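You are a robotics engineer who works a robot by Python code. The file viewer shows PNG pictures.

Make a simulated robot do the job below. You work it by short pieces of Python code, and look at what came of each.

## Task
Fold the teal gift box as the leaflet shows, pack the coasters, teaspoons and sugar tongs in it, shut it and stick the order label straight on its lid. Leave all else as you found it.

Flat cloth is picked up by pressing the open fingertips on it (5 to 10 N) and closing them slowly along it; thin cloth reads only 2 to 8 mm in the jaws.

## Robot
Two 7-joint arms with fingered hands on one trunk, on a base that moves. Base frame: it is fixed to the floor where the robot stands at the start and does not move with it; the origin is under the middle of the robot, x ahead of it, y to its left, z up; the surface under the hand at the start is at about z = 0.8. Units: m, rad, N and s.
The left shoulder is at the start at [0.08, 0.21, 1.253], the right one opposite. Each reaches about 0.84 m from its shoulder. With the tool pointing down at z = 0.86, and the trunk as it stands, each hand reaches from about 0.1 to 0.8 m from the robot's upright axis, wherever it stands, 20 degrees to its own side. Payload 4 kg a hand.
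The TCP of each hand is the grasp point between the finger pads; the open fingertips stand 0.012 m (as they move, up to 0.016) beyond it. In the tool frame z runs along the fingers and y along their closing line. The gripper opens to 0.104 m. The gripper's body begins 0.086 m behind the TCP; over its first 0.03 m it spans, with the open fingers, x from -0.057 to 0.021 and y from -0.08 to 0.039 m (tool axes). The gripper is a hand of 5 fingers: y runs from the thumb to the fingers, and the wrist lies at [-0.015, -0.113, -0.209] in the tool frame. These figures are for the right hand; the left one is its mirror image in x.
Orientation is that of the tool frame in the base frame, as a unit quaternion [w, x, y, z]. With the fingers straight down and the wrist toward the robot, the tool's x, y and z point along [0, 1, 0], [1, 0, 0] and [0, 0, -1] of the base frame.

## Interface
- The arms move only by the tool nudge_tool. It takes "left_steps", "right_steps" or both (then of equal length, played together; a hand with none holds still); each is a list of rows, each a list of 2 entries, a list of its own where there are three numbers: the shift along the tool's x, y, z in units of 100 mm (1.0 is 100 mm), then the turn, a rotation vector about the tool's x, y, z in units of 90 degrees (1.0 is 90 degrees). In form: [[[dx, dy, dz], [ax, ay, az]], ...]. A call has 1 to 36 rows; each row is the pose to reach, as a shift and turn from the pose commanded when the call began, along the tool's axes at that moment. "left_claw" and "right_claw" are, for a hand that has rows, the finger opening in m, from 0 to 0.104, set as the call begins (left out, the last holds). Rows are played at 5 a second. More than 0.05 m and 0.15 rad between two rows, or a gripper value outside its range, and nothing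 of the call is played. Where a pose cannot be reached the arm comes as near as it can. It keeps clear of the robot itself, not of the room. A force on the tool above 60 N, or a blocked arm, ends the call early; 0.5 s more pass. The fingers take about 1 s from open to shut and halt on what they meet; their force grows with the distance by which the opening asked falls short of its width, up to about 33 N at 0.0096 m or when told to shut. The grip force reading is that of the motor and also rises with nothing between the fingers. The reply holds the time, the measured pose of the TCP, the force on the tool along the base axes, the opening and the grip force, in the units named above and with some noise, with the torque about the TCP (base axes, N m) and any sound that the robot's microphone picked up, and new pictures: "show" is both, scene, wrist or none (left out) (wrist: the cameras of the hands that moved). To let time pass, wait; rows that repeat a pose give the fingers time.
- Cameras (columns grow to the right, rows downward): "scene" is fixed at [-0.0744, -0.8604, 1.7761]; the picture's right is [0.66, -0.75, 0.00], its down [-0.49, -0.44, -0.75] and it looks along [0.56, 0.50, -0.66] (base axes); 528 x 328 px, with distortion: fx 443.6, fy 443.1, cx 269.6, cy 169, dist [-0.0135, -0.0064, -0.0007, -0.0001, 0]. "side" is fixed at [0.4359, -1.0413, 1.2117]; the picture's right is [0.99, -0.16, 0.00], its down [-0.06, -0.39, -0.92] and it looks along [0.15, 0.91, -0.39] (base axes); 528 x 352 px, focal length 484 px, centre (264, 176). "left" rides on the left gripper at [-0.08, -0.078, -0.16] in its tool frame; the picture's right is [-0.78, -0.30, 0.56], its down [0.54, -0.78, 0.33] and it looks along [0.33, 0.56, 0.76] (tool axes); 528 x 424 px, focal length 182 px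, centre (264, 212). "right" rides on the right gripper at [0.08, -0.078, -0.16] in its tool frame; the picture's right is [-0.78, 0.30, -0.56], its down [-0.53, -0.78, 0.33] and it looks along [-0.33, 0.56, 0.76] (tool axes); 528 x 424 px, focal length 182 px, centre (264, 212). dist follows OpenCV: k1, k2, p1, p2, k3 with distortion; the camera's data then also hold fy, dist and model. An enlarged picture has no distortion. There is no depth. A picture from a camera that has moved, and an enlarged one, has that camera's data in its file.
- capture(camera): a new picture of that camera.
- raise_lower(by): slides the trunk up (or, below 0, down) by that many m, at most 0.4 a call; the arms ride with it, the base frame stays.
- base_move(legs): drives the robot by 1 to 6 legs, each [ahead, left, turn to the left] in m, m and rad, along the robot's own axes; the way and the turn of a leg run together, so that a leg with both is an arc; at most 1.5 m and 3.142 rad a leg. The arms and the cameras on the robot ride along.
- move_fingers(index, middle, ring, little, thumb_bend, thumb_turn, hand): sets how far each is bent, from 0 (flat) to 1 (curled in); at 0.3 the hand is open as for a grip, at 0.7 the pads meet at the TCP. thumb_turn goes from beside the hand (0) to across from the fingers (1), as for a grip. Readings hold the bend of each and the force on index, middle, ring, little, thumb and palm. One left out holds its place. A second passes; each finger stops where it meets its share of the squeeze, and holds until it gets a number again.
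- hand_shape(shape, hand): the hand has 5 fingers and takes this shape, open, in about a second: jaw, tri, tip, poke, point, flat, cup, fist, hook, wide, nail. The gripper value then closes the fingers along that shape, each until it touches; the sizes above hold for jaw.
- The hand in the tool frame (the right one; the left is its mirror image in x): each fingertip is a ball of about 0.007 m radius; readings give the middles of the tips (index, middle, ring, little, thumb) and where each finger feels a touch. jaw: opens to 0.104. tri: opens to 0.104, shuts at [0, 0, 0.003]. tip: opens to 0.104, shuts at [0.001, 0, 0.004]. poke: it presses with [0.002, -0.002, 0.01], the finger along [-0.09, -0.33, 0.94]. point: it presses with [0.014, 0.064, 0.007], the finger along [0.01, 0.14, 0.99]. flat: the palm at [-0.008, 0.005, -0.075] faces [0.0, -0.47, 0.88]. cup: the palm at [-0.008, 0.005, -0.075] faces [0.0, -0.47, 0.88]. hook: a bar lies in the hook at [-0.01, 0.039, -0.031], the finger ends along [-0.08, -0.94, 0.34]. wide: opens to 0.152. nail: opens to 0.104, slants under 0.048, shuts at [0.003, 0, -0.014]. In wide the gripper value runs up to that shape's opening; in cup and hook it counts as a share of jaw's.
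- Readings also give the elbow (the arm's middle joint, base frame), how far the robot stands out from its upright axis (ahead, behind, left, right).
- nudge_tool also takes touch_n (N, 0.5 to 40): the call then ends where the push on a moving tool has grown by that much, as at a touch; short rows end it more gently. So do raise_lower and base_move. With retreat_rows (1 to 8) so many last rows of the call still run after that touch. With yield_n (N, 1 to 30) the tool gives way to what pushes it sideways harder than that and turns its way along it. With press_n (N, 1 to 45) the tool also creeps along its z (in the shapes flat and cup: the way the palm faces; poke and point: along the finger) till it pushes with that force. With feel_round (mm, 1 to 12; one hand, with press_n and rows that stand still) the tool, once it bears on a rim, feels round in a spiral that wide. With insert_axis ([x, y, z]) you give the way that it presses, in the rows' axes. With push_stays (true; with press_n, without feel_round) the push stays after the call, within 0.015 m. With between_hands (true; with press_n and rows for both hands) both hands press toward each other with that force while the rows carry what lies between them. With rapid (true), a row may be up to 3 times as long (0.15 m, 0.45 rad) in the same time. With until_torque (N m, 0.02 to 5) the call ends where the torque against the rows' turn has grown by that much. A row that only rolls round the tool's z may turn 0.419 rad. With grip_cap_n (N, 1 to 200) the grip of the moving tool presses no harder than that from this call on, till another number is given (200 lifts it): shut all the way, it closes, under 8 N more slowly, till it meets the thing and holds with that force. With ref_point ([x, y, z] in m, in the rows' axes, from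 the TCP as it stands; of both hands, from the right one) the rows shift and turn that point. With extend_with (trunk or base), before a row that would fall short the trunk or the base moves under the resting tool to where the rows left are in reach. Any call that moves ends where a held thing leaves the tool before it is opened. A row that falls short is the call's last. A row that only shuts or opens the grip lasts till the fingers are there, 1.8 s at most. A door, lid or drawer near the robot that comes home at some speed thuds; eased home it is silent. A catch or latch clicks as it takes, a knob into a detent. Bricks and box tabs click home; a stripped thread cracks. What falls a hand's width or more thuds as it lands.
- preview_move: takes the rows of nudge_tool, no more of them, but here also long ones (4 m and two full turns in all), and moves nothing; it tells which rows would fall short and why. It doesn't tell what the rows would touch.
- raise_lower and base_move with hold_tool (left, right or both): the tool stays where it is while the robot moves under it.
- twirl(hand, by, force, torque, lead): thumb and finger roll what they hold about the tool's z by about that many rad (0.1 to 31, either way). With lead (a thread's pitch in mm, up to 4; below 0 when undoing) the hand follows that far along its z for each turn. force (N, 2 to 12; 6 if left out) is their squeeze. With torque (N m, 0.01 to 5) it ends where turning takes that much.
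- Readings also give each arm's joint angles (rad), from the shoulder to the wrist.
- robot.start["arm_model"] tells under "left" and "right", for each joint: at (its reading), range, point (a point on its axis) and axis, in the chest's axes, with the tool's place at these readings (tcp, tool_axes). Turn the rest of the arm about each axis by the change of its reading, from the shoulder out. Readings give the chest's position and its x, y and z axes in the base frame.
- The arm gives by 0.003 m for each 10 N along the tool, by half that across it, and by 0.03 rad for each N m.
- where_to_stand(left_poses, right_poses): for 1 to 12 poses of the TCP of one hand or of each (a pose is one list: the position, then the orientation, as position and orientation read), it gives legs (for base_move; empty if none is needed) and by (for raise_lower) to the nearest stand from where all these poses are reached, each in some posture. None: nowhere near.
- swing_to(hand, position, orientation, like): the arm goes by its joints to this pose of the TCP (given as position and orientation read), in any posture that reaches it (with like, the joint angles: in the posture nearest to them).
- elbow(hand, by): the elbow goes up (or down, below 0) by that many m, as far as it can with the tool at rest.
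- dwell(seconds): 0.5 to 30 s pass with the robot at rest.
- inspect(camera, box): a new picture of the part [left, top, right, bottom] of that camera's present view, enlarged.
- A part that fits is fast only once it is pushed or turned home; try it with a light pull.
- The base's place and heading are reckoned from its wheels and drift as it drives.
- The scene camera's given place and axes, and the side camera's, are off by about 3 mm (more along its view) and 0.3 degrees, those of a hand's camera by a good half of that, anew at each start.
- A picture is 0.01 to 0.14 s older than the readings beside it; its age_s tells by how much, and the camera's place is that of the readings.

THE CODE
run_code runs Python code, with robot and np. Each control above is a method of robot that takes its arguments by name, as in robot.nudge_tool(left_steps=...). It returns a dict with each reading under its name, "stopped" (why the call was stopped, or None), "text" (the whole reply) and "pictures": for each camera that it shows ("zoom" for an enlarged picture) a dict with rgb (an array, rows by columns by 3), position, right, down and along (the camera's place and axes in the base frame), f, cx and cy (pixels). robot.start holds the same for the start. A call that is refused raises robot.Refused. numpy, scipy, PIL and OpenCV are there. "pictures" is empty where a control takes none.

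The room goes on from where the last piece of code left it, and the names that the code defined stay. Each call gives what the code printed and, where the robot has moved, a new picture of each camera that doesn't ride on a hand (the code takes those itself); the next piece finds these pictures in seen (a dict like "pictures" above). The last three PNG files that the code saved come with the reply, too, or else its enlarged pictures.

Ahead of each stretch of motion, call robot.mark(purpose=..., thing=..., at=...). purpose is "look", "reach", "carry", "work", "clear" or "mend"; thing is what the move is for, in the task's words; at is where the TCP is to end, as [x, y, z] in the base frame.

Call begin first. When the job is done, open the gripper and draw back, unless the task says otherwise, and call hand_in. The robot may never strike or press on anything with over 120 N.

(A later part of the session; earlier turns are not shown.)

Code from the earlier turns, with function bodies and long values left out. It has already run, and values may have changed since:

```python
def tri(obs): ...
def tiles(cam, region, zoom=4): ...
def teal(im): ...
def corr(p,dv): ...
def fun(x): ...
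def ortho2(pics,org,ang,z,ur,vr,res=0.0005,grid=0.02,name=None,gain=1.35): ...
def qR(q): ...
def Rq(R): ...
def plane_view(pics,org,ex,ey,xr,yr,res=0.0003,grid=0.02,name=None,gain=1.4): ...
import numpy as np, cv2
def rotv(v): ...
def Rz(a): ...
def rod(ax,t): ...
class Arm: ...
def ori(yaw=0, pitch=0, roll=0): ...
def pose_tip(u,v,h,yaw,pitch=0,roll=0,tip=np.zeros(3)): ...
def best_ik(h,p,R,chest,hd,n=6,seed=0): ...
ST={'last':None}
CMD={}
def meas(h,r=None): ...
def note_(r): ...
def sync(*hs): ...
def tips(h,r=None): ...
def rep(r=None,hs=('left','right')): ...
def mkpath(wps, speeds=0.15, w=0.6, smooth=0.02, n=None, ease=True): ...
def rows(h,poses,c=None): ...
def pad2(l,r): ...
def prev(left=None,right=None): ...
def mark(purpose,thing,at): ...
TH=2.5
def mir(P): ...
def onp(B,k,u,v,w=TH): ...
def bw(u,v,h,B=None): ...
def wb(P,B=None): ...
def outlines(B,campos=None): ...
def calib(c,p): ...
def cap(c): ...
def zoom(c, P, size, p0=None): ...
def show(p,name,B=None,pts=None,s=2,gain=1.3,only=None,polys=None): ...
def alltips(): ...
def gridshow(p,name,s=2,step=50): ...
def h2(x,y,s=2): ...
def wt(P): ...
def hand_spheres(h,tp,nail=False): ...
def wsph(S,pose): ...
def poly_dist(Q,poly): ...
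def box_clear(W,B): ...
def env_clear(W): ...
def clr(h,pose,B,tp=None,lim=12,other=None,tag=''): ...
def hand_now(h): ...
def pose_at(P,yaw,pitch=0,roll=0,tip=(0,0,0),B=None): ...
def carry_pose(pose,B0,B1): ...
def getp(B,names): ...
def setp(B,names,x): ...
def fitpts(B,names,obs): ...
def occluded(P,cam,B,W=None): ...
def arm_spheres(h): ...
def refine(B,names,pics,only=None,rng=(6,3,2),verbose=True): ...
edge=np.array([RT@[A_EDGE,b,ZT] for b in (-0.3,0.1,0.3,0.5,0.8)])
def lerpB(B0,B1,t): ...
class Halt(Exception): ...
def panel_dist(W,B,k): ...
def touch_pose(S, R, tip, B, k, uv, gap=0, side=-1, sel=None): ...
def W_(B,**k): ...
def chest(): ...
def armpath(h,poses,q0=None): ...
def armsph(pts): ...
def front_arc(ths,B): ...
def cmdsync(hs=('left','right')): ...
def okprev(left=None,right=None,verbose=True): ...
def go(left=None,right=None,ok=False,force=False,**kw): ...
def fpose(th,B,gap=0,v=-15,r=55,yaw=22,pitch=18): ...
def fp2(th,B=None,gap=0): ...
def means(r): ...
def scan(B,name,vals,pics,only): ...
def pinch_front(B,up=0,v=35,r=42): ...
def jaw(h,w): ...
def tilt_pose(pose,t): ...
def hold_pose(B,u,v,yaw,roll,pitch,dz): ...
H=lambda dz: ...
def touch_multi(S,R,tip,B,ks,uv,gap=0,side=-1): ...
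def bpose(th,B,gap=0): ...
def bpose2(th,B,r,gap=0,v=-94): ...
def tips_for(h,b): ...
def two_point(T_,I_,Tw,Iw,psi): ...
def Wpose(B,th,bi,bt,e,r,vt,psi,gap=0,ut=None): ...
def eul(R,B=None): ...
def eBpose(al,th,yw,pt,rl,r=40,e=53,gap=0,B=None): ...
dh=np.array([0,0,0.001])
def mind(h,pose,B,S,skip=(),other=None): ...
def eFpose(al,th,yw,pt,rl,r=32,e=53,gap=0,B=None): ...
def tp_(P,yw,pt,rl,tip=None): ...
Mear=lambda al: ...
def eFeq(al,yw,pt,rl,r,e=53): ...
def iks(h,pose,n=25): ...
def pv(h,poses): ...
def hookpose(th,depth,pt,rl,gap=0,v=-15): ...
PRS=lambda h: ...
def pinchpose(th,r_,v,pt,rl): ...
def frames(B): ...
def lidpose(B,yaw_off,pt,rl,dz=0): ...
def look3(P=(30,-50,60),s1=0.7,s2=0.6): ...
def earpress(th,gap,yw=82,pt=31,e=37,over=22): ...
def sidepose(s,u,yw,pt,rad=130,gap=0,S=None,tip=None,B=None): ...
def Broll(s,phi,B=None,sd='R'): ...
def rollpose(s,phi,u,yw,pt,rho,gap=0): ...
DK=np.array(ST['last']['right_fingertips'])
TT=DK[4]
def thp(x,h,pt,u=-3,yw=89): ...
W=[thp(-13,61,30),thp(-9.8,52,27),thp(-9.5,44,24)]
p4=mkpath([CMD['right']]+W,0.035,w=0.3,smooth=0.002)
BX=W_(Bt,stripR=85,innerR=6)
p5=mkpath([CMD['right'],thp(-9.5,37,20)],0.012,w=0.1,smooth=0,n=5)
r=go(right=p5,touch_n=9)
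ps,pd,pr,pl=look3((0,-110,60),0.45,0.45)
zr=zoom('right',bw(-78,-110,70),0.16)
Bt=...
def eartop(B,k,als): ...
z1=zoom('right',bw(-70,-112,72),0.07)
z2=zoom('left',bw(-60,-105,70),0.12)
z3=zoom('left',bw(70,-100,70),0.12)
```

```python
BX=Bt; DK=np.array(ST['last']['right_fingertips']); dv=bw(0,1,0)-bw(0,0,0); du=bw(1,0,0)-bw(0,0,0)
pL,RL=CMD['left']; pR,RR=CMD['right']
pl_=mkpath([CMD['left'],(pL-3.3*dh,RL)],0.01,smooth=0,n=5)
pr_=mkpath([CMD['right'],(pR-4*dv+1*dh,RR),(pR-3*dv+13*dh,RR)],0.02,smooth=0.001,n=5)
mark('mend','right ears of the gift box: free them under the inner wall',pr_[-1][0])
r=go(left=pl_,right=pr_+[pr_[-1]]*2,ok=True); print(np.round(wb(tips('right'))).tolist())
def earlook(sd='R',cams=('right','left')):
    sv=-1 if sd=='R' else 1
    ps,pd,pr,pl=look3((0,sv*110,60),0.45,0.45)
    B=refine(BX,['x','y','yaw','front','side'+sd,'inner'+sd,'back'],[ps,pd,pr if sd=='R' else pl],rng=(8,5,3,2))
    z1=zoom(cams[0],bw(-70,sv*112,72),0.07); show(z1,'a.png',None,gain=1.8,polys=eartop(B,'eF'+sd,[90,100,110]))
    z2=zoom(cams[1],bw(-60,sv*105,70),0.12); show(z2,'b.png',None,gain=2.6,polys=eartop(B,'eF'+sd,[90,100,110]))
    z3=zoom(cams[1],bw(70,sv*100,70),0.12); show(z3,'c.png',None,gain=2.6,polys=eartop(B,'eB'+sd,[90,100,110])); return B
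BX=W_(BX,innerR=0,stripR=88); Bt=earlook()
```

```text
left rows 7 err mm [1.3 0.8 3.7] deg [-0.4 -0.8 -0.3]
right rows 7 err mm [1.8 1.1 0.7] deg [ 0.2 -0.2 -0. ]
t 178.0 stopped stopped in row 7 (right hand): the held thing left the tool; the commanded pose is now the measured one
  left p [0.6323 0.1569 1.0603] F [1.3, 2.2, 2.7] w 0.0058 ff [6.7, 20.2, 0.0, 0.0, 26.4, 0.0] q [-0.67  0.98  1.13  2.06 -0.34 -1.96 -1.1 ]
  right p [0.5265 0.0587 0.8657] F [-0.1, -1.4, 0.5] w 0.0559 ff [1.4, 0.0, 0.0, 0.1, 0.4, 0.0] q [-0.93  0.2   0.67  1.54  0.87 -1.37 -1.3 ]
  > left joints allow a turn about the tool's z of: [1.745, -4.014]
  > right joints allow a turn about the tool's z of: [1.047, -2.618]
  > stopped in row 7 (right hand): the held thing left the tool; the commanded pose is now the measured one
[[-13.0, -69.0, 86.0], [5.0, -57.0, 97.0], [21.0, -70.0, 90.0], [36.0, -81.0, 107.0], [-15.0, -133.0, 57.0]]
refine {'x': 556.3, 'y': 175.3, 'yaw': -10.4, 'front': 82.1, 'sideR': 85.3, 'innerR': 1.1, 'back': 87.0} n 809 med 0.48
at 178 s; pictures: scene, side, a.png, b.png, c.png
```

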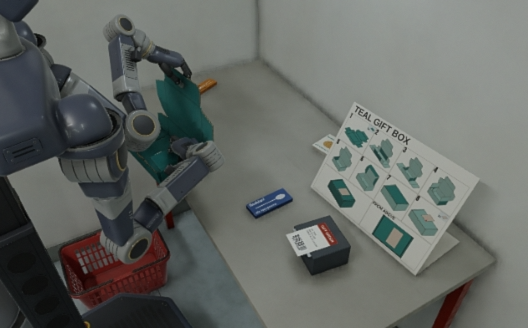

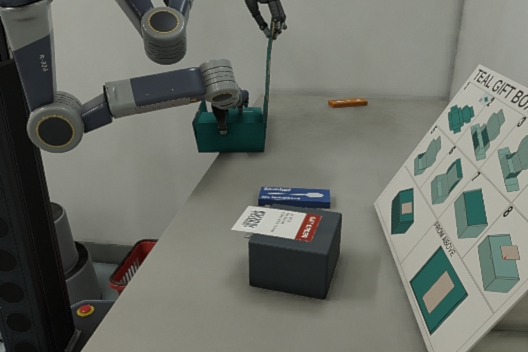

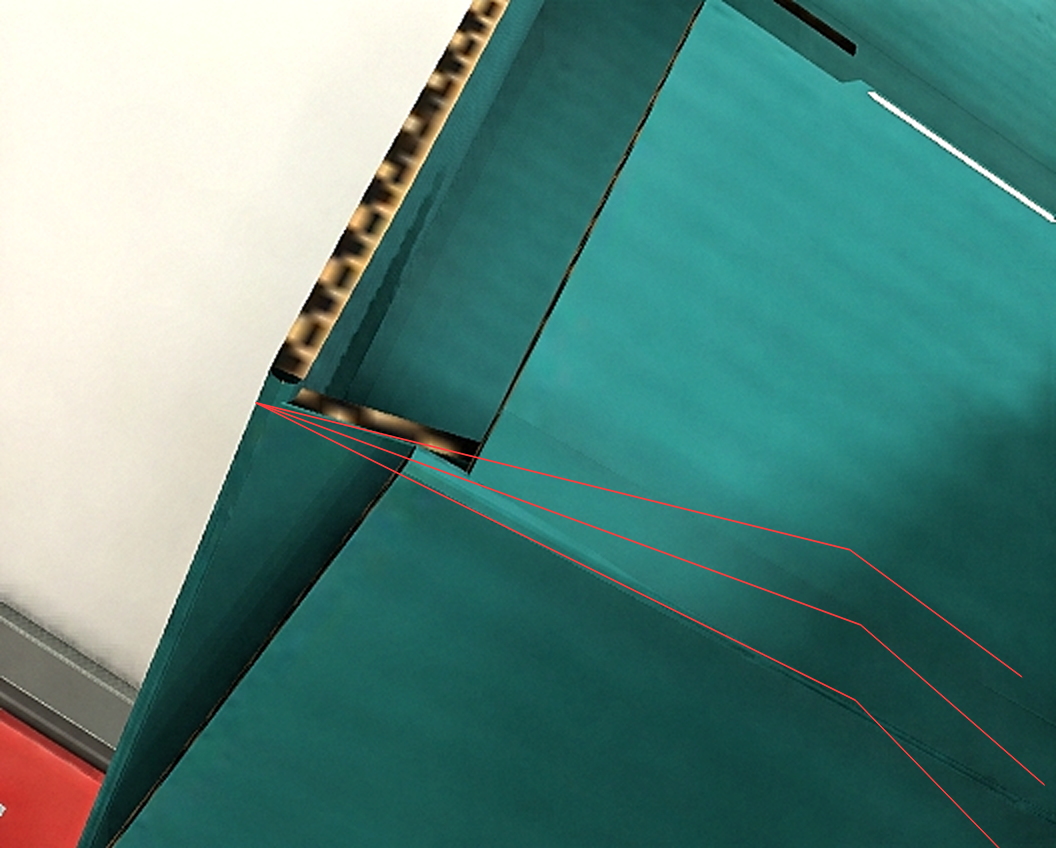

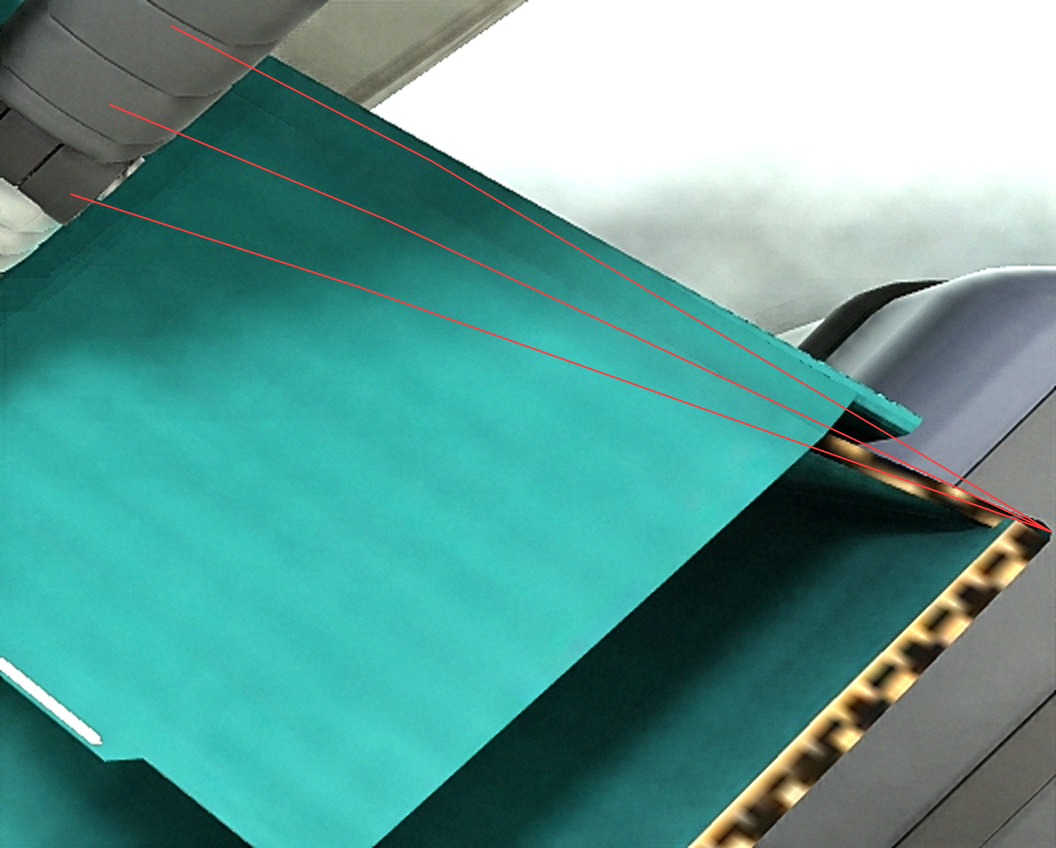

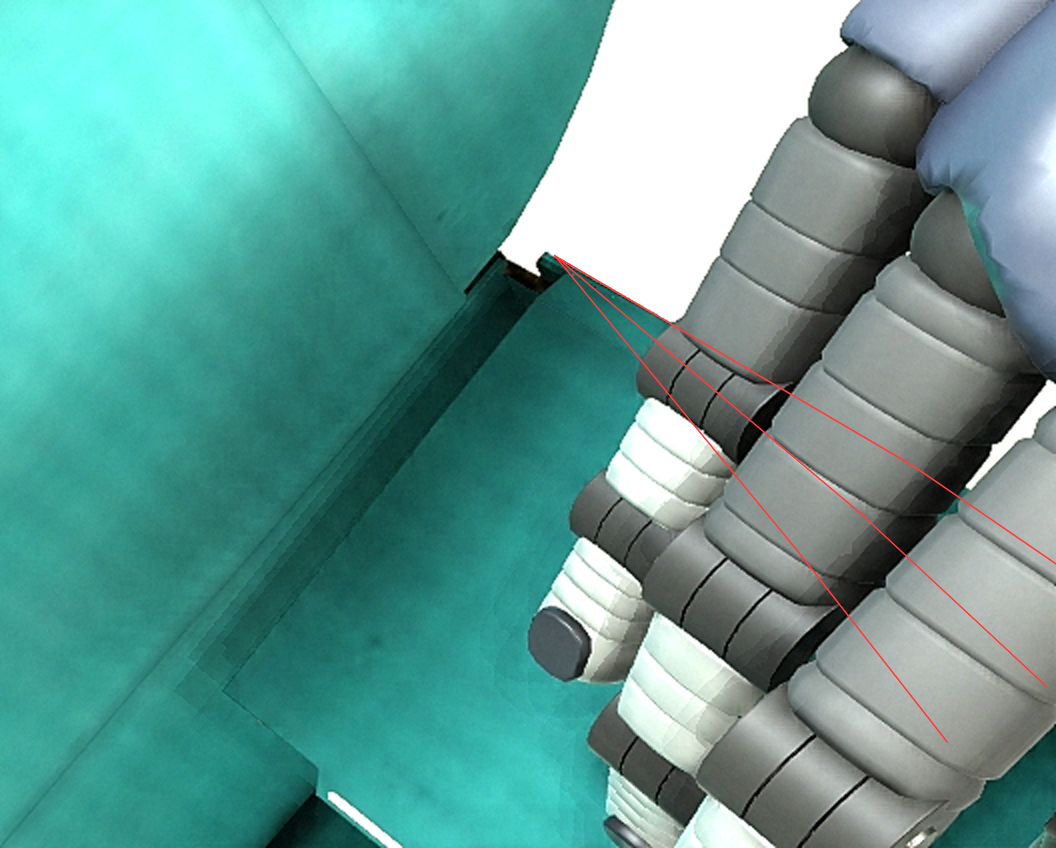

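```python
BX=Bt; cmdsync()
mark('work','gift box: keep it pressed down by the lid',CMD['left'][0])
r=go(left=[CMD['left']]*6,press_n=9,push_stays=True)
dv=bw(0,1,0)-bw(0,0,0); du=bw(1,0,0)-bw(0,0,0); pR,RR=CMD['right']
pr_=mkpath([CMD['right'],(pR-2*dv-6*dh,RR),(pR-8*dv-20*dh,RR)],0.018,smooth=0.001)
mark('work','right inner side wall of the gift box',pr_[-1][0])
r=go(right=pr_,ok=True); rep(r,['left']); print(np.round(wb(tips('right'))).tolist(),np.round(np.array(r['right_fingertips'])*1000,1).tolist())
BX=W_(BX,innerR=14,stripR=90,front=88,sideR=80); Bt=earlook()
```

```text
left rows 6 err mm [ 1.6  0.5 -0.6] deg [-0.2 -0.5  0. ]
t 179.5 stopped None
  left p [0.6333 0.1562 1.0599] F [2.6, 4.5, 8.3] w 0.0059 ff [6.6, 21.1, 0.0, 0.1, 27.7, 0.1] q [-0.67  0.98  1.14  2.06 -0.33 -1.95 -1.09]
  > left joints allow a turn about the tool's z of: [1.745, -4.014]
right rows 8 err mm [ 0.9  5.6 12.4] deg [ 1.3 -0.5  0.3]
t 181.4 stopped stopped in row 8 (right hand): the held thing left the tool; the commanded pose is now the measured one
  right p [0.5245 0.0553 0.8582] F [-0.3, 1.3, 5.1] w 0.0571 ff [2.7, 0.0, 1.6, 0.0, 0.0, 0.0] q [-0.92  0.19  0.67  1.51  0.91 -1.35 -1.36]
  > right joints allow a turn about the tool's z of: [1.222, -2.443]
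  > stopped in row 8 (right hand): the held thing left the tool; the commanded pose is now the measured one
t 181.4 stopped stopped in row 8 (right hand): the held thing left the tool; the commanded pose is now the measured one
  left p [0.632 0.157 1.059] F [1.8, 2.2, 9.0] w 0.0059 ff [6.5, 21.2, 0.0, 0.0, 27.7, 0.0] q [-0.68  0.98  1.14  2.06 -0.33 -1.94 -1.09]
  > right joints allow a turn about the tool's z of: [1.222, -2.443]
  > stopped in row 8 (right hand): the held thing left the tool; the commanded pose is now the measured one
[[-15.0, -68.0, 81.0], [4.0, -58.0, 92.0], [20.0, -73.0, 82.0], [35.0, -82.0, 100.0], [-12.0, -132.0, 51.0]] [[7.1, 59.7, 2.2], [-11.1, 74.1, -2.8], [-28.1, 56.5, 0.6], [-43.2, 56.5, -19.8], [1.8, -11.2, 3.5]]
refine {'x': 554.5, 'y': 173.3, 'yaw': -9.7, 'front': 84.7, 'sideR': 87.5, 'innerR': 2.3, 'back': 85.8} n 927 med 0.5
at 181 s; pictures: scene, side, a.png, b.png, c.png
```

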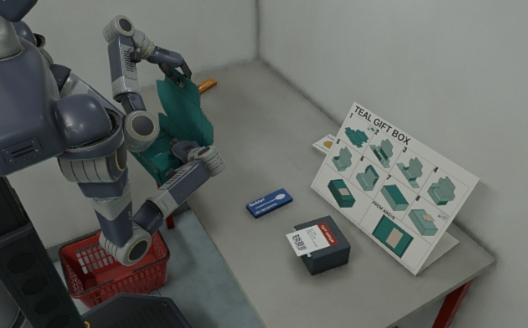

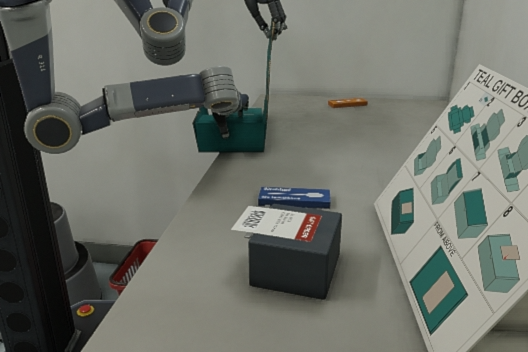

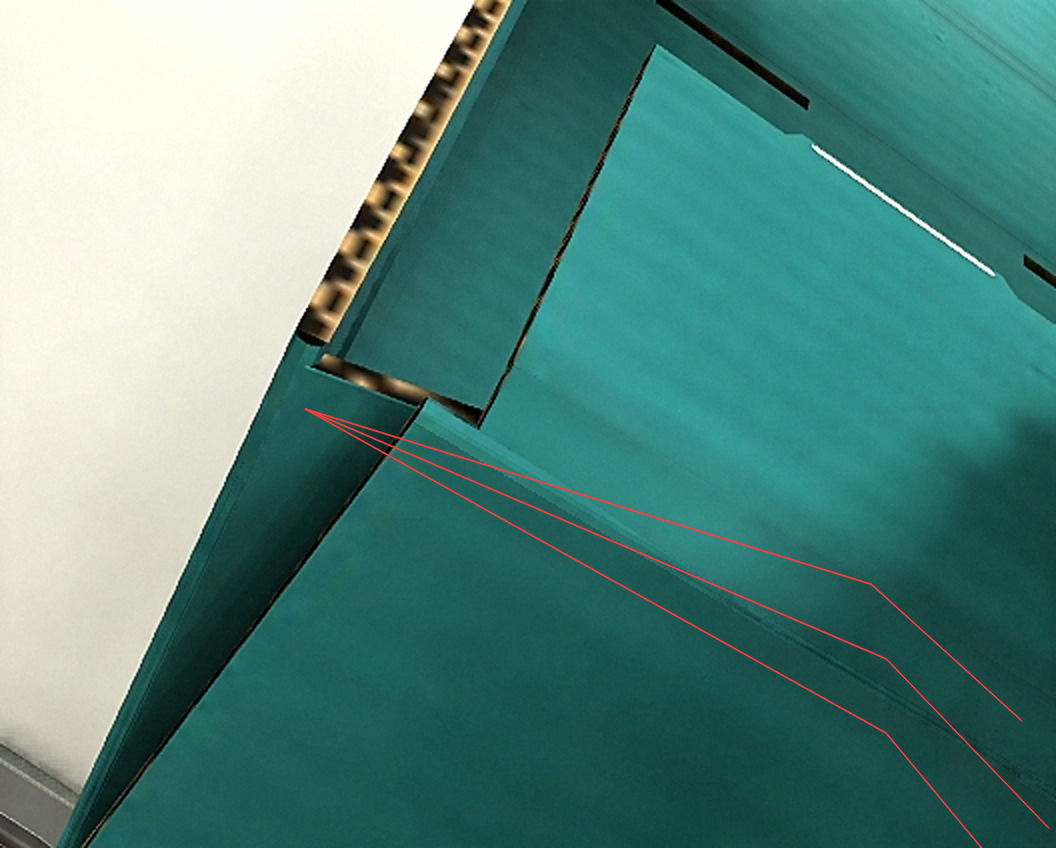

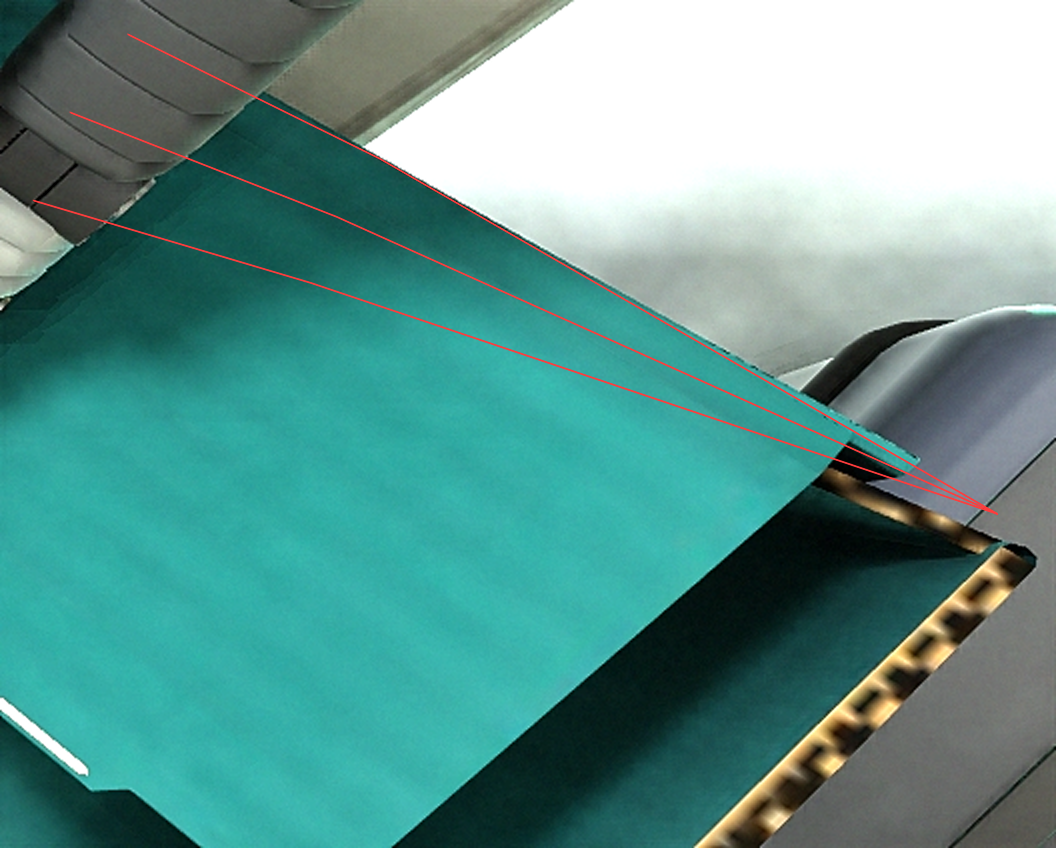

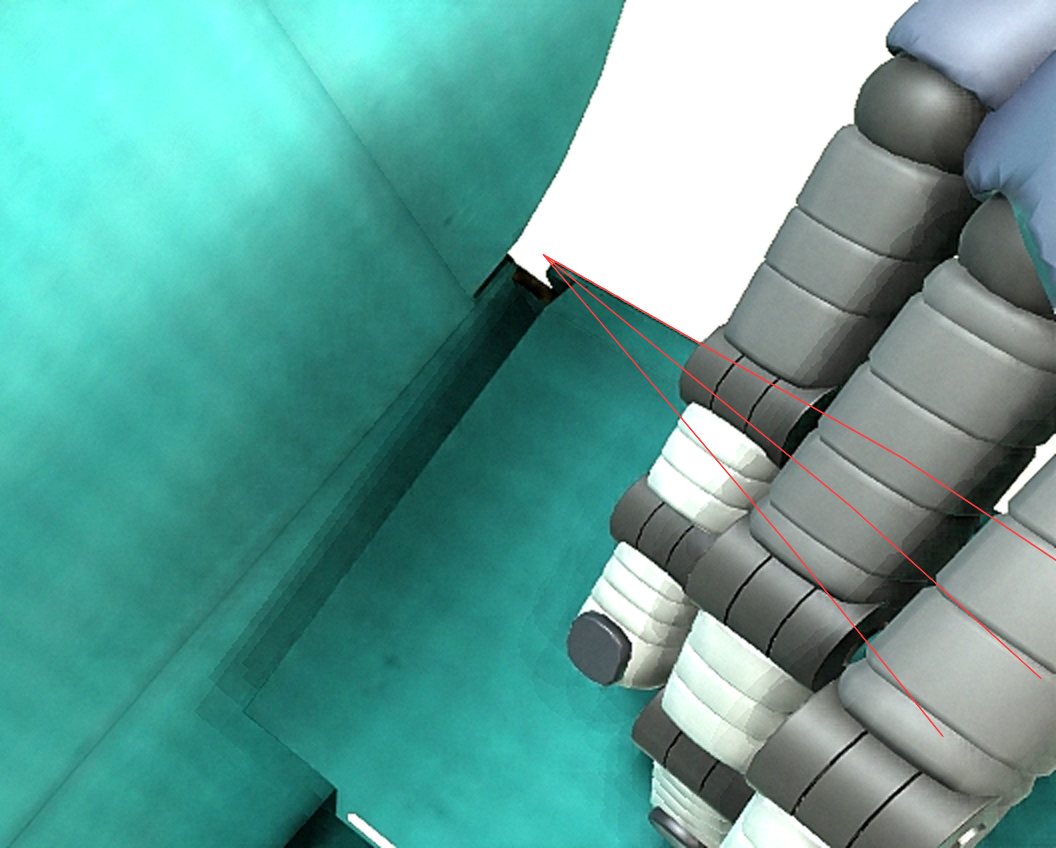

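```python
BX=Bt; pR,RR=CMD['right']
pr_=mkpath([CMD['right'],(pR-7*dv-14*dh,RR)],0.018,smooth=0.001)
r=go(right=pr_,ok=True); rep(r,['left']); print(np.round(wb(tips('right'))).tolist(),np.round(np.array(r['right_fingertips'])*1000,1).tolist())
BX=W_(BX,innerR=14,stripR=90,front=88,sideR=82); Bt=earlook()
```

```text
right rows 6 err mm [ 1.5  1.  -0.2] deg [ 0.3 -0.1 -0. ]
t 183.2 stopped None
  right p [0.525  0.0481 0.8411] F [-0.5, 0.4, 1.7] w 0.0543 ff [0.1, 0.0, 2.2, 0.0, 0.9, 0.0] q [-0.91  0.17  0.68  1.48  0.93 -1.34 -1.4 ]
  > right joints allow a turn about the tool's z of: [1.396, -2.443]
t 183.2 stopped None
  left p [0.6335 0.1556 1.0591] F [0.5, 2.0, 8.8] w 0.0062 ff [8.2, 19.9, 0.0, 0.0, 27.8, 0.1] q [-0.68  0.97  1.14  2.06 -0.33 -1.94 -1.09]
  > right joints allow a turn about the tool's z of: [1.396, -2.443]
[[-11.0, -73.0, 63.0], [7.0, -63.0, 74.0], [22.0, -82.0, 61.0], [37.0, -87.0, 83.0], [-10.0, -137.0, 33.0]] [[6.4, 59.0, 3.0], [-11.1, 74.1, -2.8], [-27.1, 51.6, 1.8], [-43.2, 56.5, -19.8], [2.1, -11.1, 4.5]]
refine {'x': 545.9, 'y': 167.6, 'yaw': -5.2, 'front': 85.6, 'sideR': 88.9, 'innerR': 3.0, 'back': 83.3} n 829 med 0.45
at 184 s; pictures: scene, side, a.png, b.png, c.png
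```

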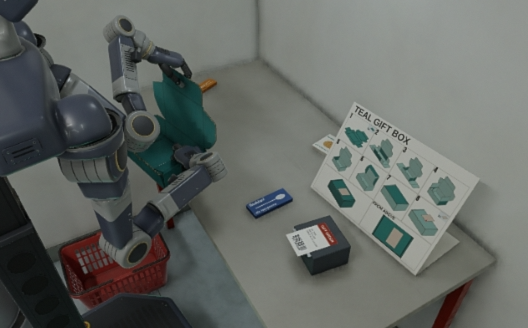

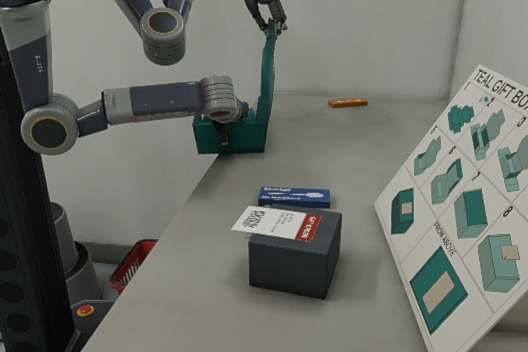

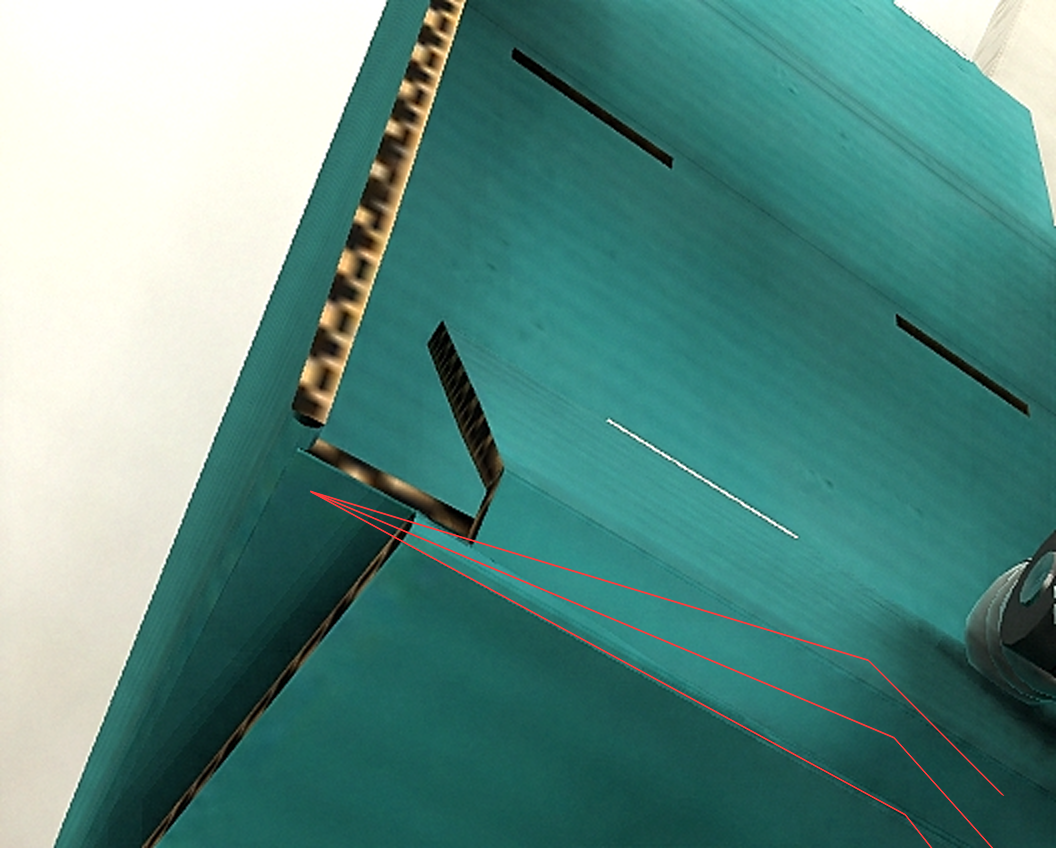

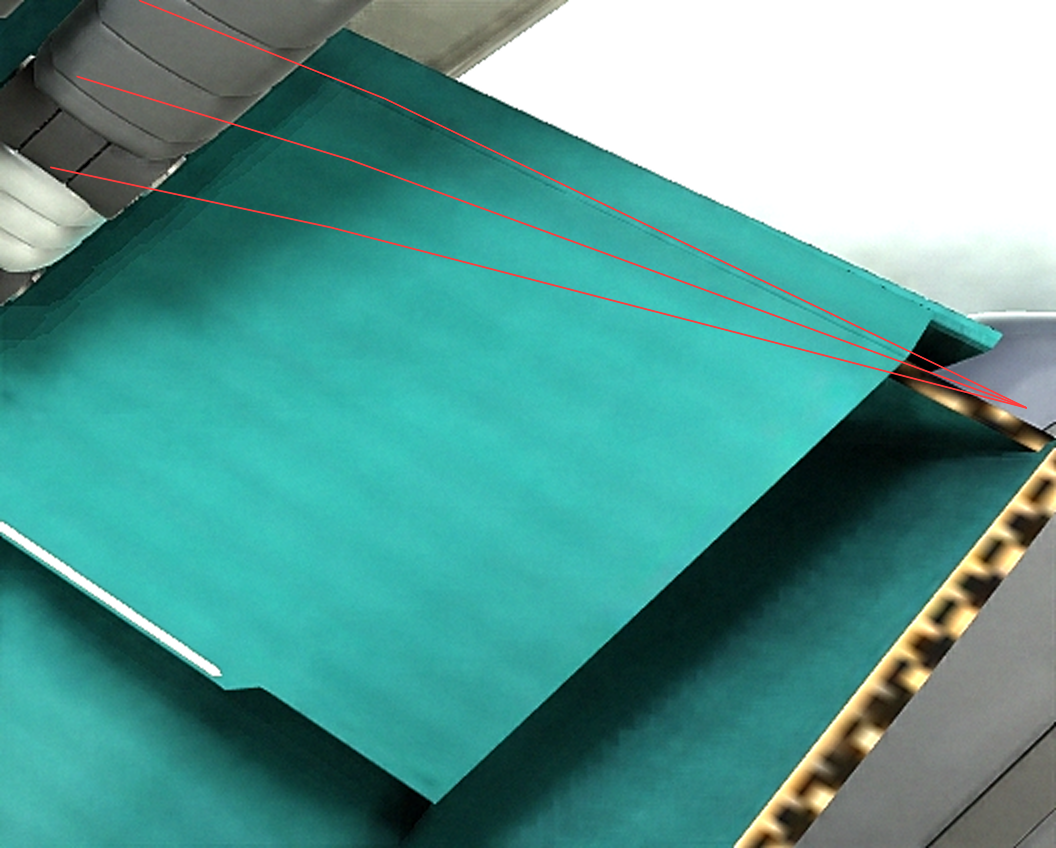

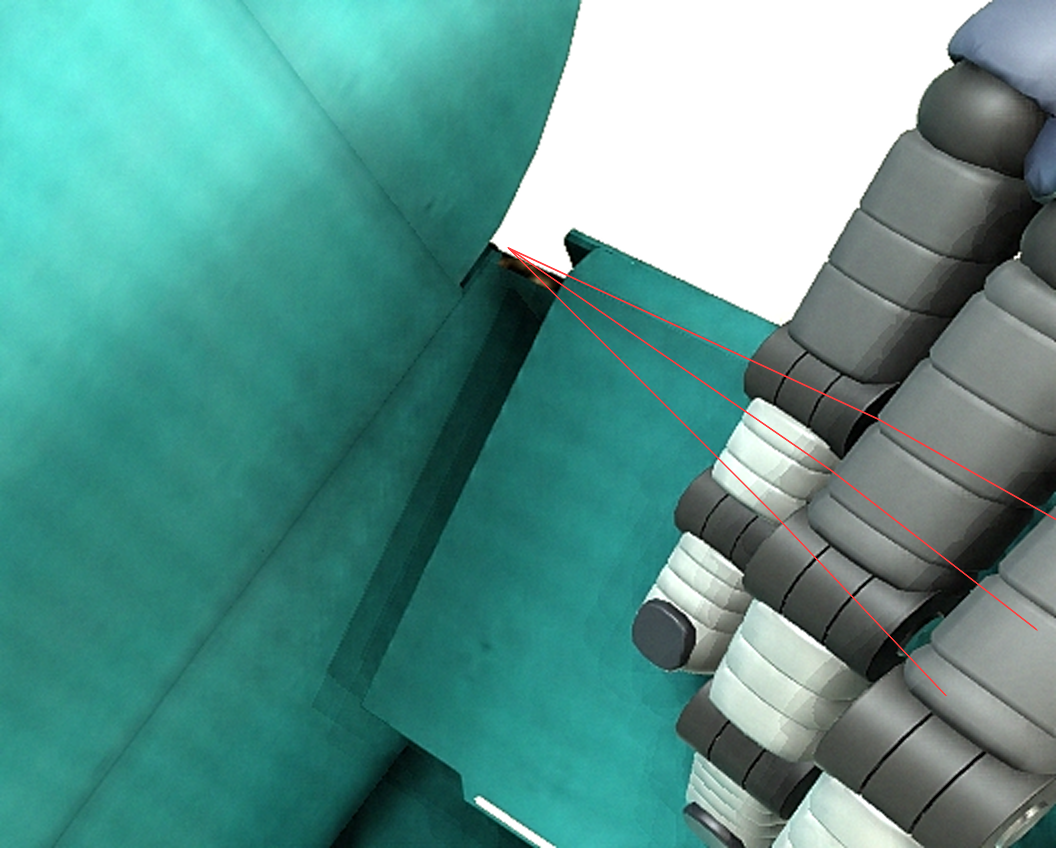

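```python
ps,pd,pr,pl=look3((0,0,40),0.6,0.55)
B0=W_(Bt,innerR=35,stripR=90,sideR=82,bank=0.1,tilt=0.01)
Bt=refine(B0,['x','y','yaw','bank','front','back','lid','sideR'],[ps,pd,pr],only=['base','front','back','lid','dustR','dustL','sideL','innerL','sideR','eFL','eBL'],rng=(10,6,3,2))
Bt=scan(Bt,'innerR',np.arange(10,60,1.),[ps,pr,pl],['innerR'])
show(ps,'a.png',Bt,alltips(),polys=[edge]); show(pd,'b.png',Bt,alltips()); show(pr,'c.png',Bt,alltips())
print(np.round(wb(np.array(edge),Bt))[:,:2].tolist(), np.round(wb(tips('right'),Bt)).tolist(),np.round(wb(tips('left'),Bt)).tolist(),ST['last']['left_moment'],eul(meas('left')[1],Bt),eul(meas('right')[1],Bt))
```

```text
refine {'x': 546.1, 'y': 167.7, 'yaw': -5.3, 'bank': 0.3, 'front': 85.5, 'back': 84.3, 'lid': 1.0, 'sideR': 271.0} n 761 med 0.37
scan innerR 26.0 1.8 median 1.7
[[-147.0, -614.0], [-56.0, -224.0], [-11.0, -29.0], [34.0, 165.0], [102.0, 458.0]] [[-9.0, -66.0, 63.0], [10.0, -57.0, 74.0], [23.0, -77.0, 61.0], [38.0, -84.0, 83.0], [-13.0, -129.0, 33.0]] [[112.0, -22.0, 259.0], [111.0, -2.0, 256.0], [117.0, 12.0, 262.0], [140.0, 17.0, 275.0], [99.0, -12.0, 263.0]] [-0.18, -0.17, -0.03] [-26.4   6.2   0.6] [82.4 23.9 -0.8]
at 184 s; pictures: a.png, b.png, c.png
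```

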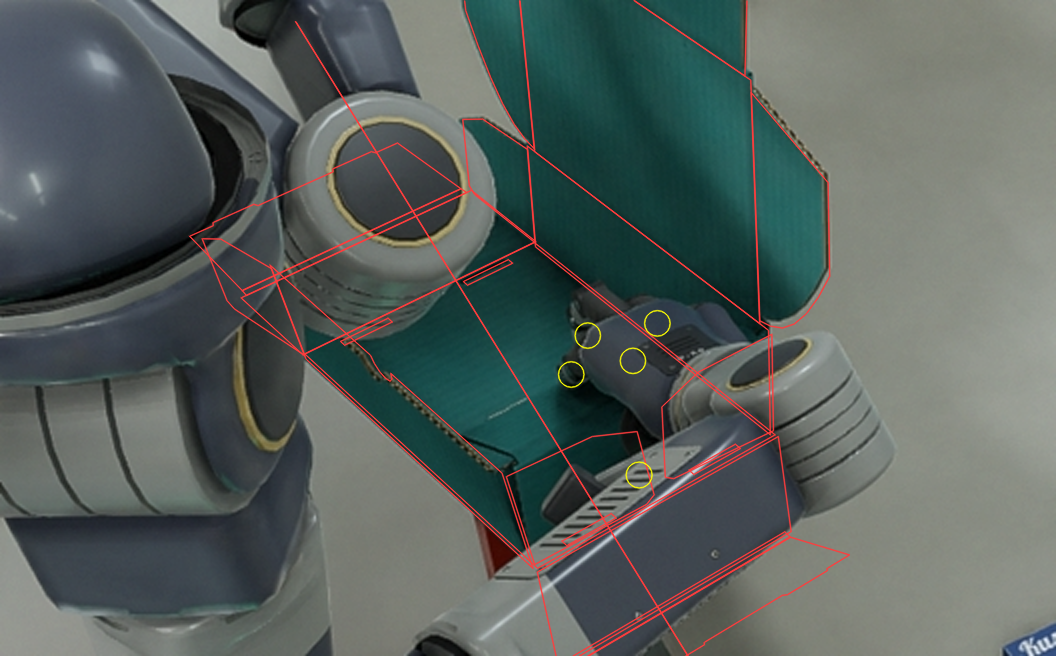

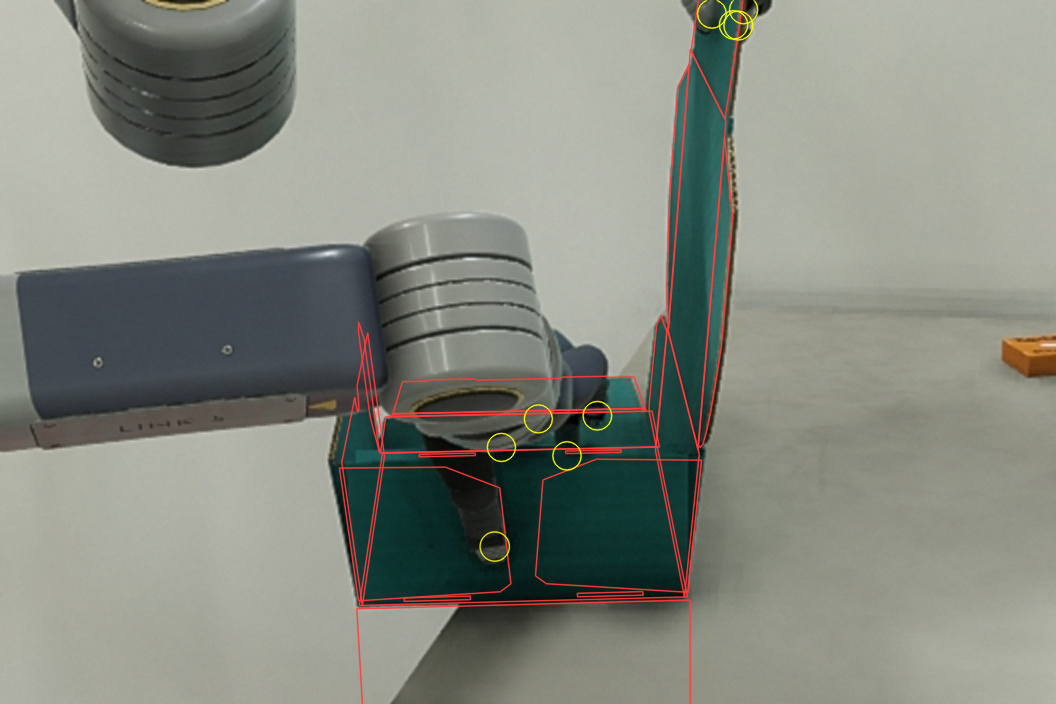

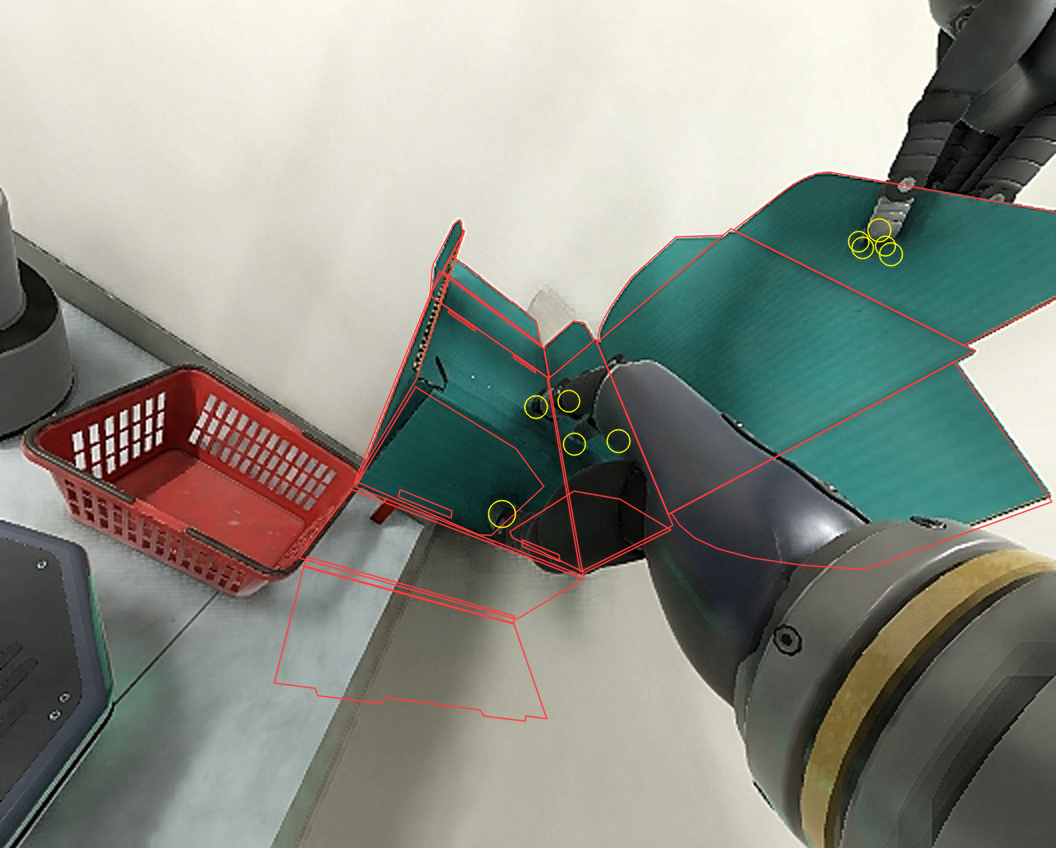

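```python
BX=W_(Bt,sideR=89,bank=0,tilt=0)
mark('work','right inner side wall of the gift box',meas('right')[0])
r=note_(robot.move_fingers(index=0.75,middle=0.75,ring=0.75,little=0.7,hand='right')); rep(r); print(r['right_bend'],np.round(np.array(r['right_fingertips'])*1000,1).tolist())
for i in range(2):
    r=note_(robot.dwell(seconds=0.5)); rep(r,['right']); print(r['right_bend'],np.round(np.array(r['right_fingertips'])*1000,1).tolist())
ps,pd,pr,pl=look3((0,-60,40),0.5,0.5)
show(ps,'a.png',None,alltips()); show(zoom('left',bw(0,-105,35),0.26),'b.png',None,gain=1.8); show(zoom('right',bw(-60,-112,60),0.16),'c.png',None,gain=1.6)
```

```text
t 184.9 stopped None
  left p [0.6328 0.154  1.0578] F [1.5, -5.8, 9.5] w 0.0063 ff [8.0, 19.6, 0.0, 0.0, 27.5, 0.1] q [-0.68  0.97  1.14  2.06 -0.32 -1.95 -1.09]
  right p [0.5228 0.052  0.846 ] F [2.2, 11.7, 7.5] w 0.0608 ff [0.0, 2.0, 4.0, 13.6, 7.4, 0.0] q [-0.91  0.19  0.67  1.48  0.91 -1.35 -1.4 ]
[0.31, 0.6, 0.58, 0.55, 0.66, 1.0] [[5.9, 56.7, 1.9], [-11.8, 20.6, 3.2], [-29.5, 22.0, 1.7], [-49.1, 22.2, -7.6], [2.0, -18.0, 4.7]]
t 185.4 stopped None
  right p [0.5226 0.0524 0.8461] F [2.3, 10.2, 7.2] w 0.0609 ff [0.0, 7.2, 8.2, 14.8, 18.4, 0.0] q [-0.91  0.19  0.67  1.48  0.9  -1.36 -1.4 ]
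[0.31, 0.64, 0.62, 0.57, 0.65, 1.0] [[5.9, 56.7, 1.9], [-12.6, 16.9, 2.1], [-28.9, 17.1, 1.4], [-50.0, 19.0, -7.8], [2.3, -18.0, 5.5]]
t 185.9 stopped None
  right p [0.5227 0.0521 0.8462] F [2.6, 9.4, 8.3] w 0.0595 ff [0.0, 8.8, 9.4, 17.3, 25.9, 0.0] q [-0.9   0.2   0.66  1.48  0.89 -1.38 -1.4 ]
[0.31, 0.64, 0.61, 0.56, 0.68, 1.0] [[5.9, 56.7, 1.9], [-12.6, 16.9, 2.1], [-28.9, 17.1, 1.4], [-49.6, 20.1, -7.7], [0.9, -17.6, 5.4]]
at 186 s; pictures: scene, side, a.png, b.png, c.png
```

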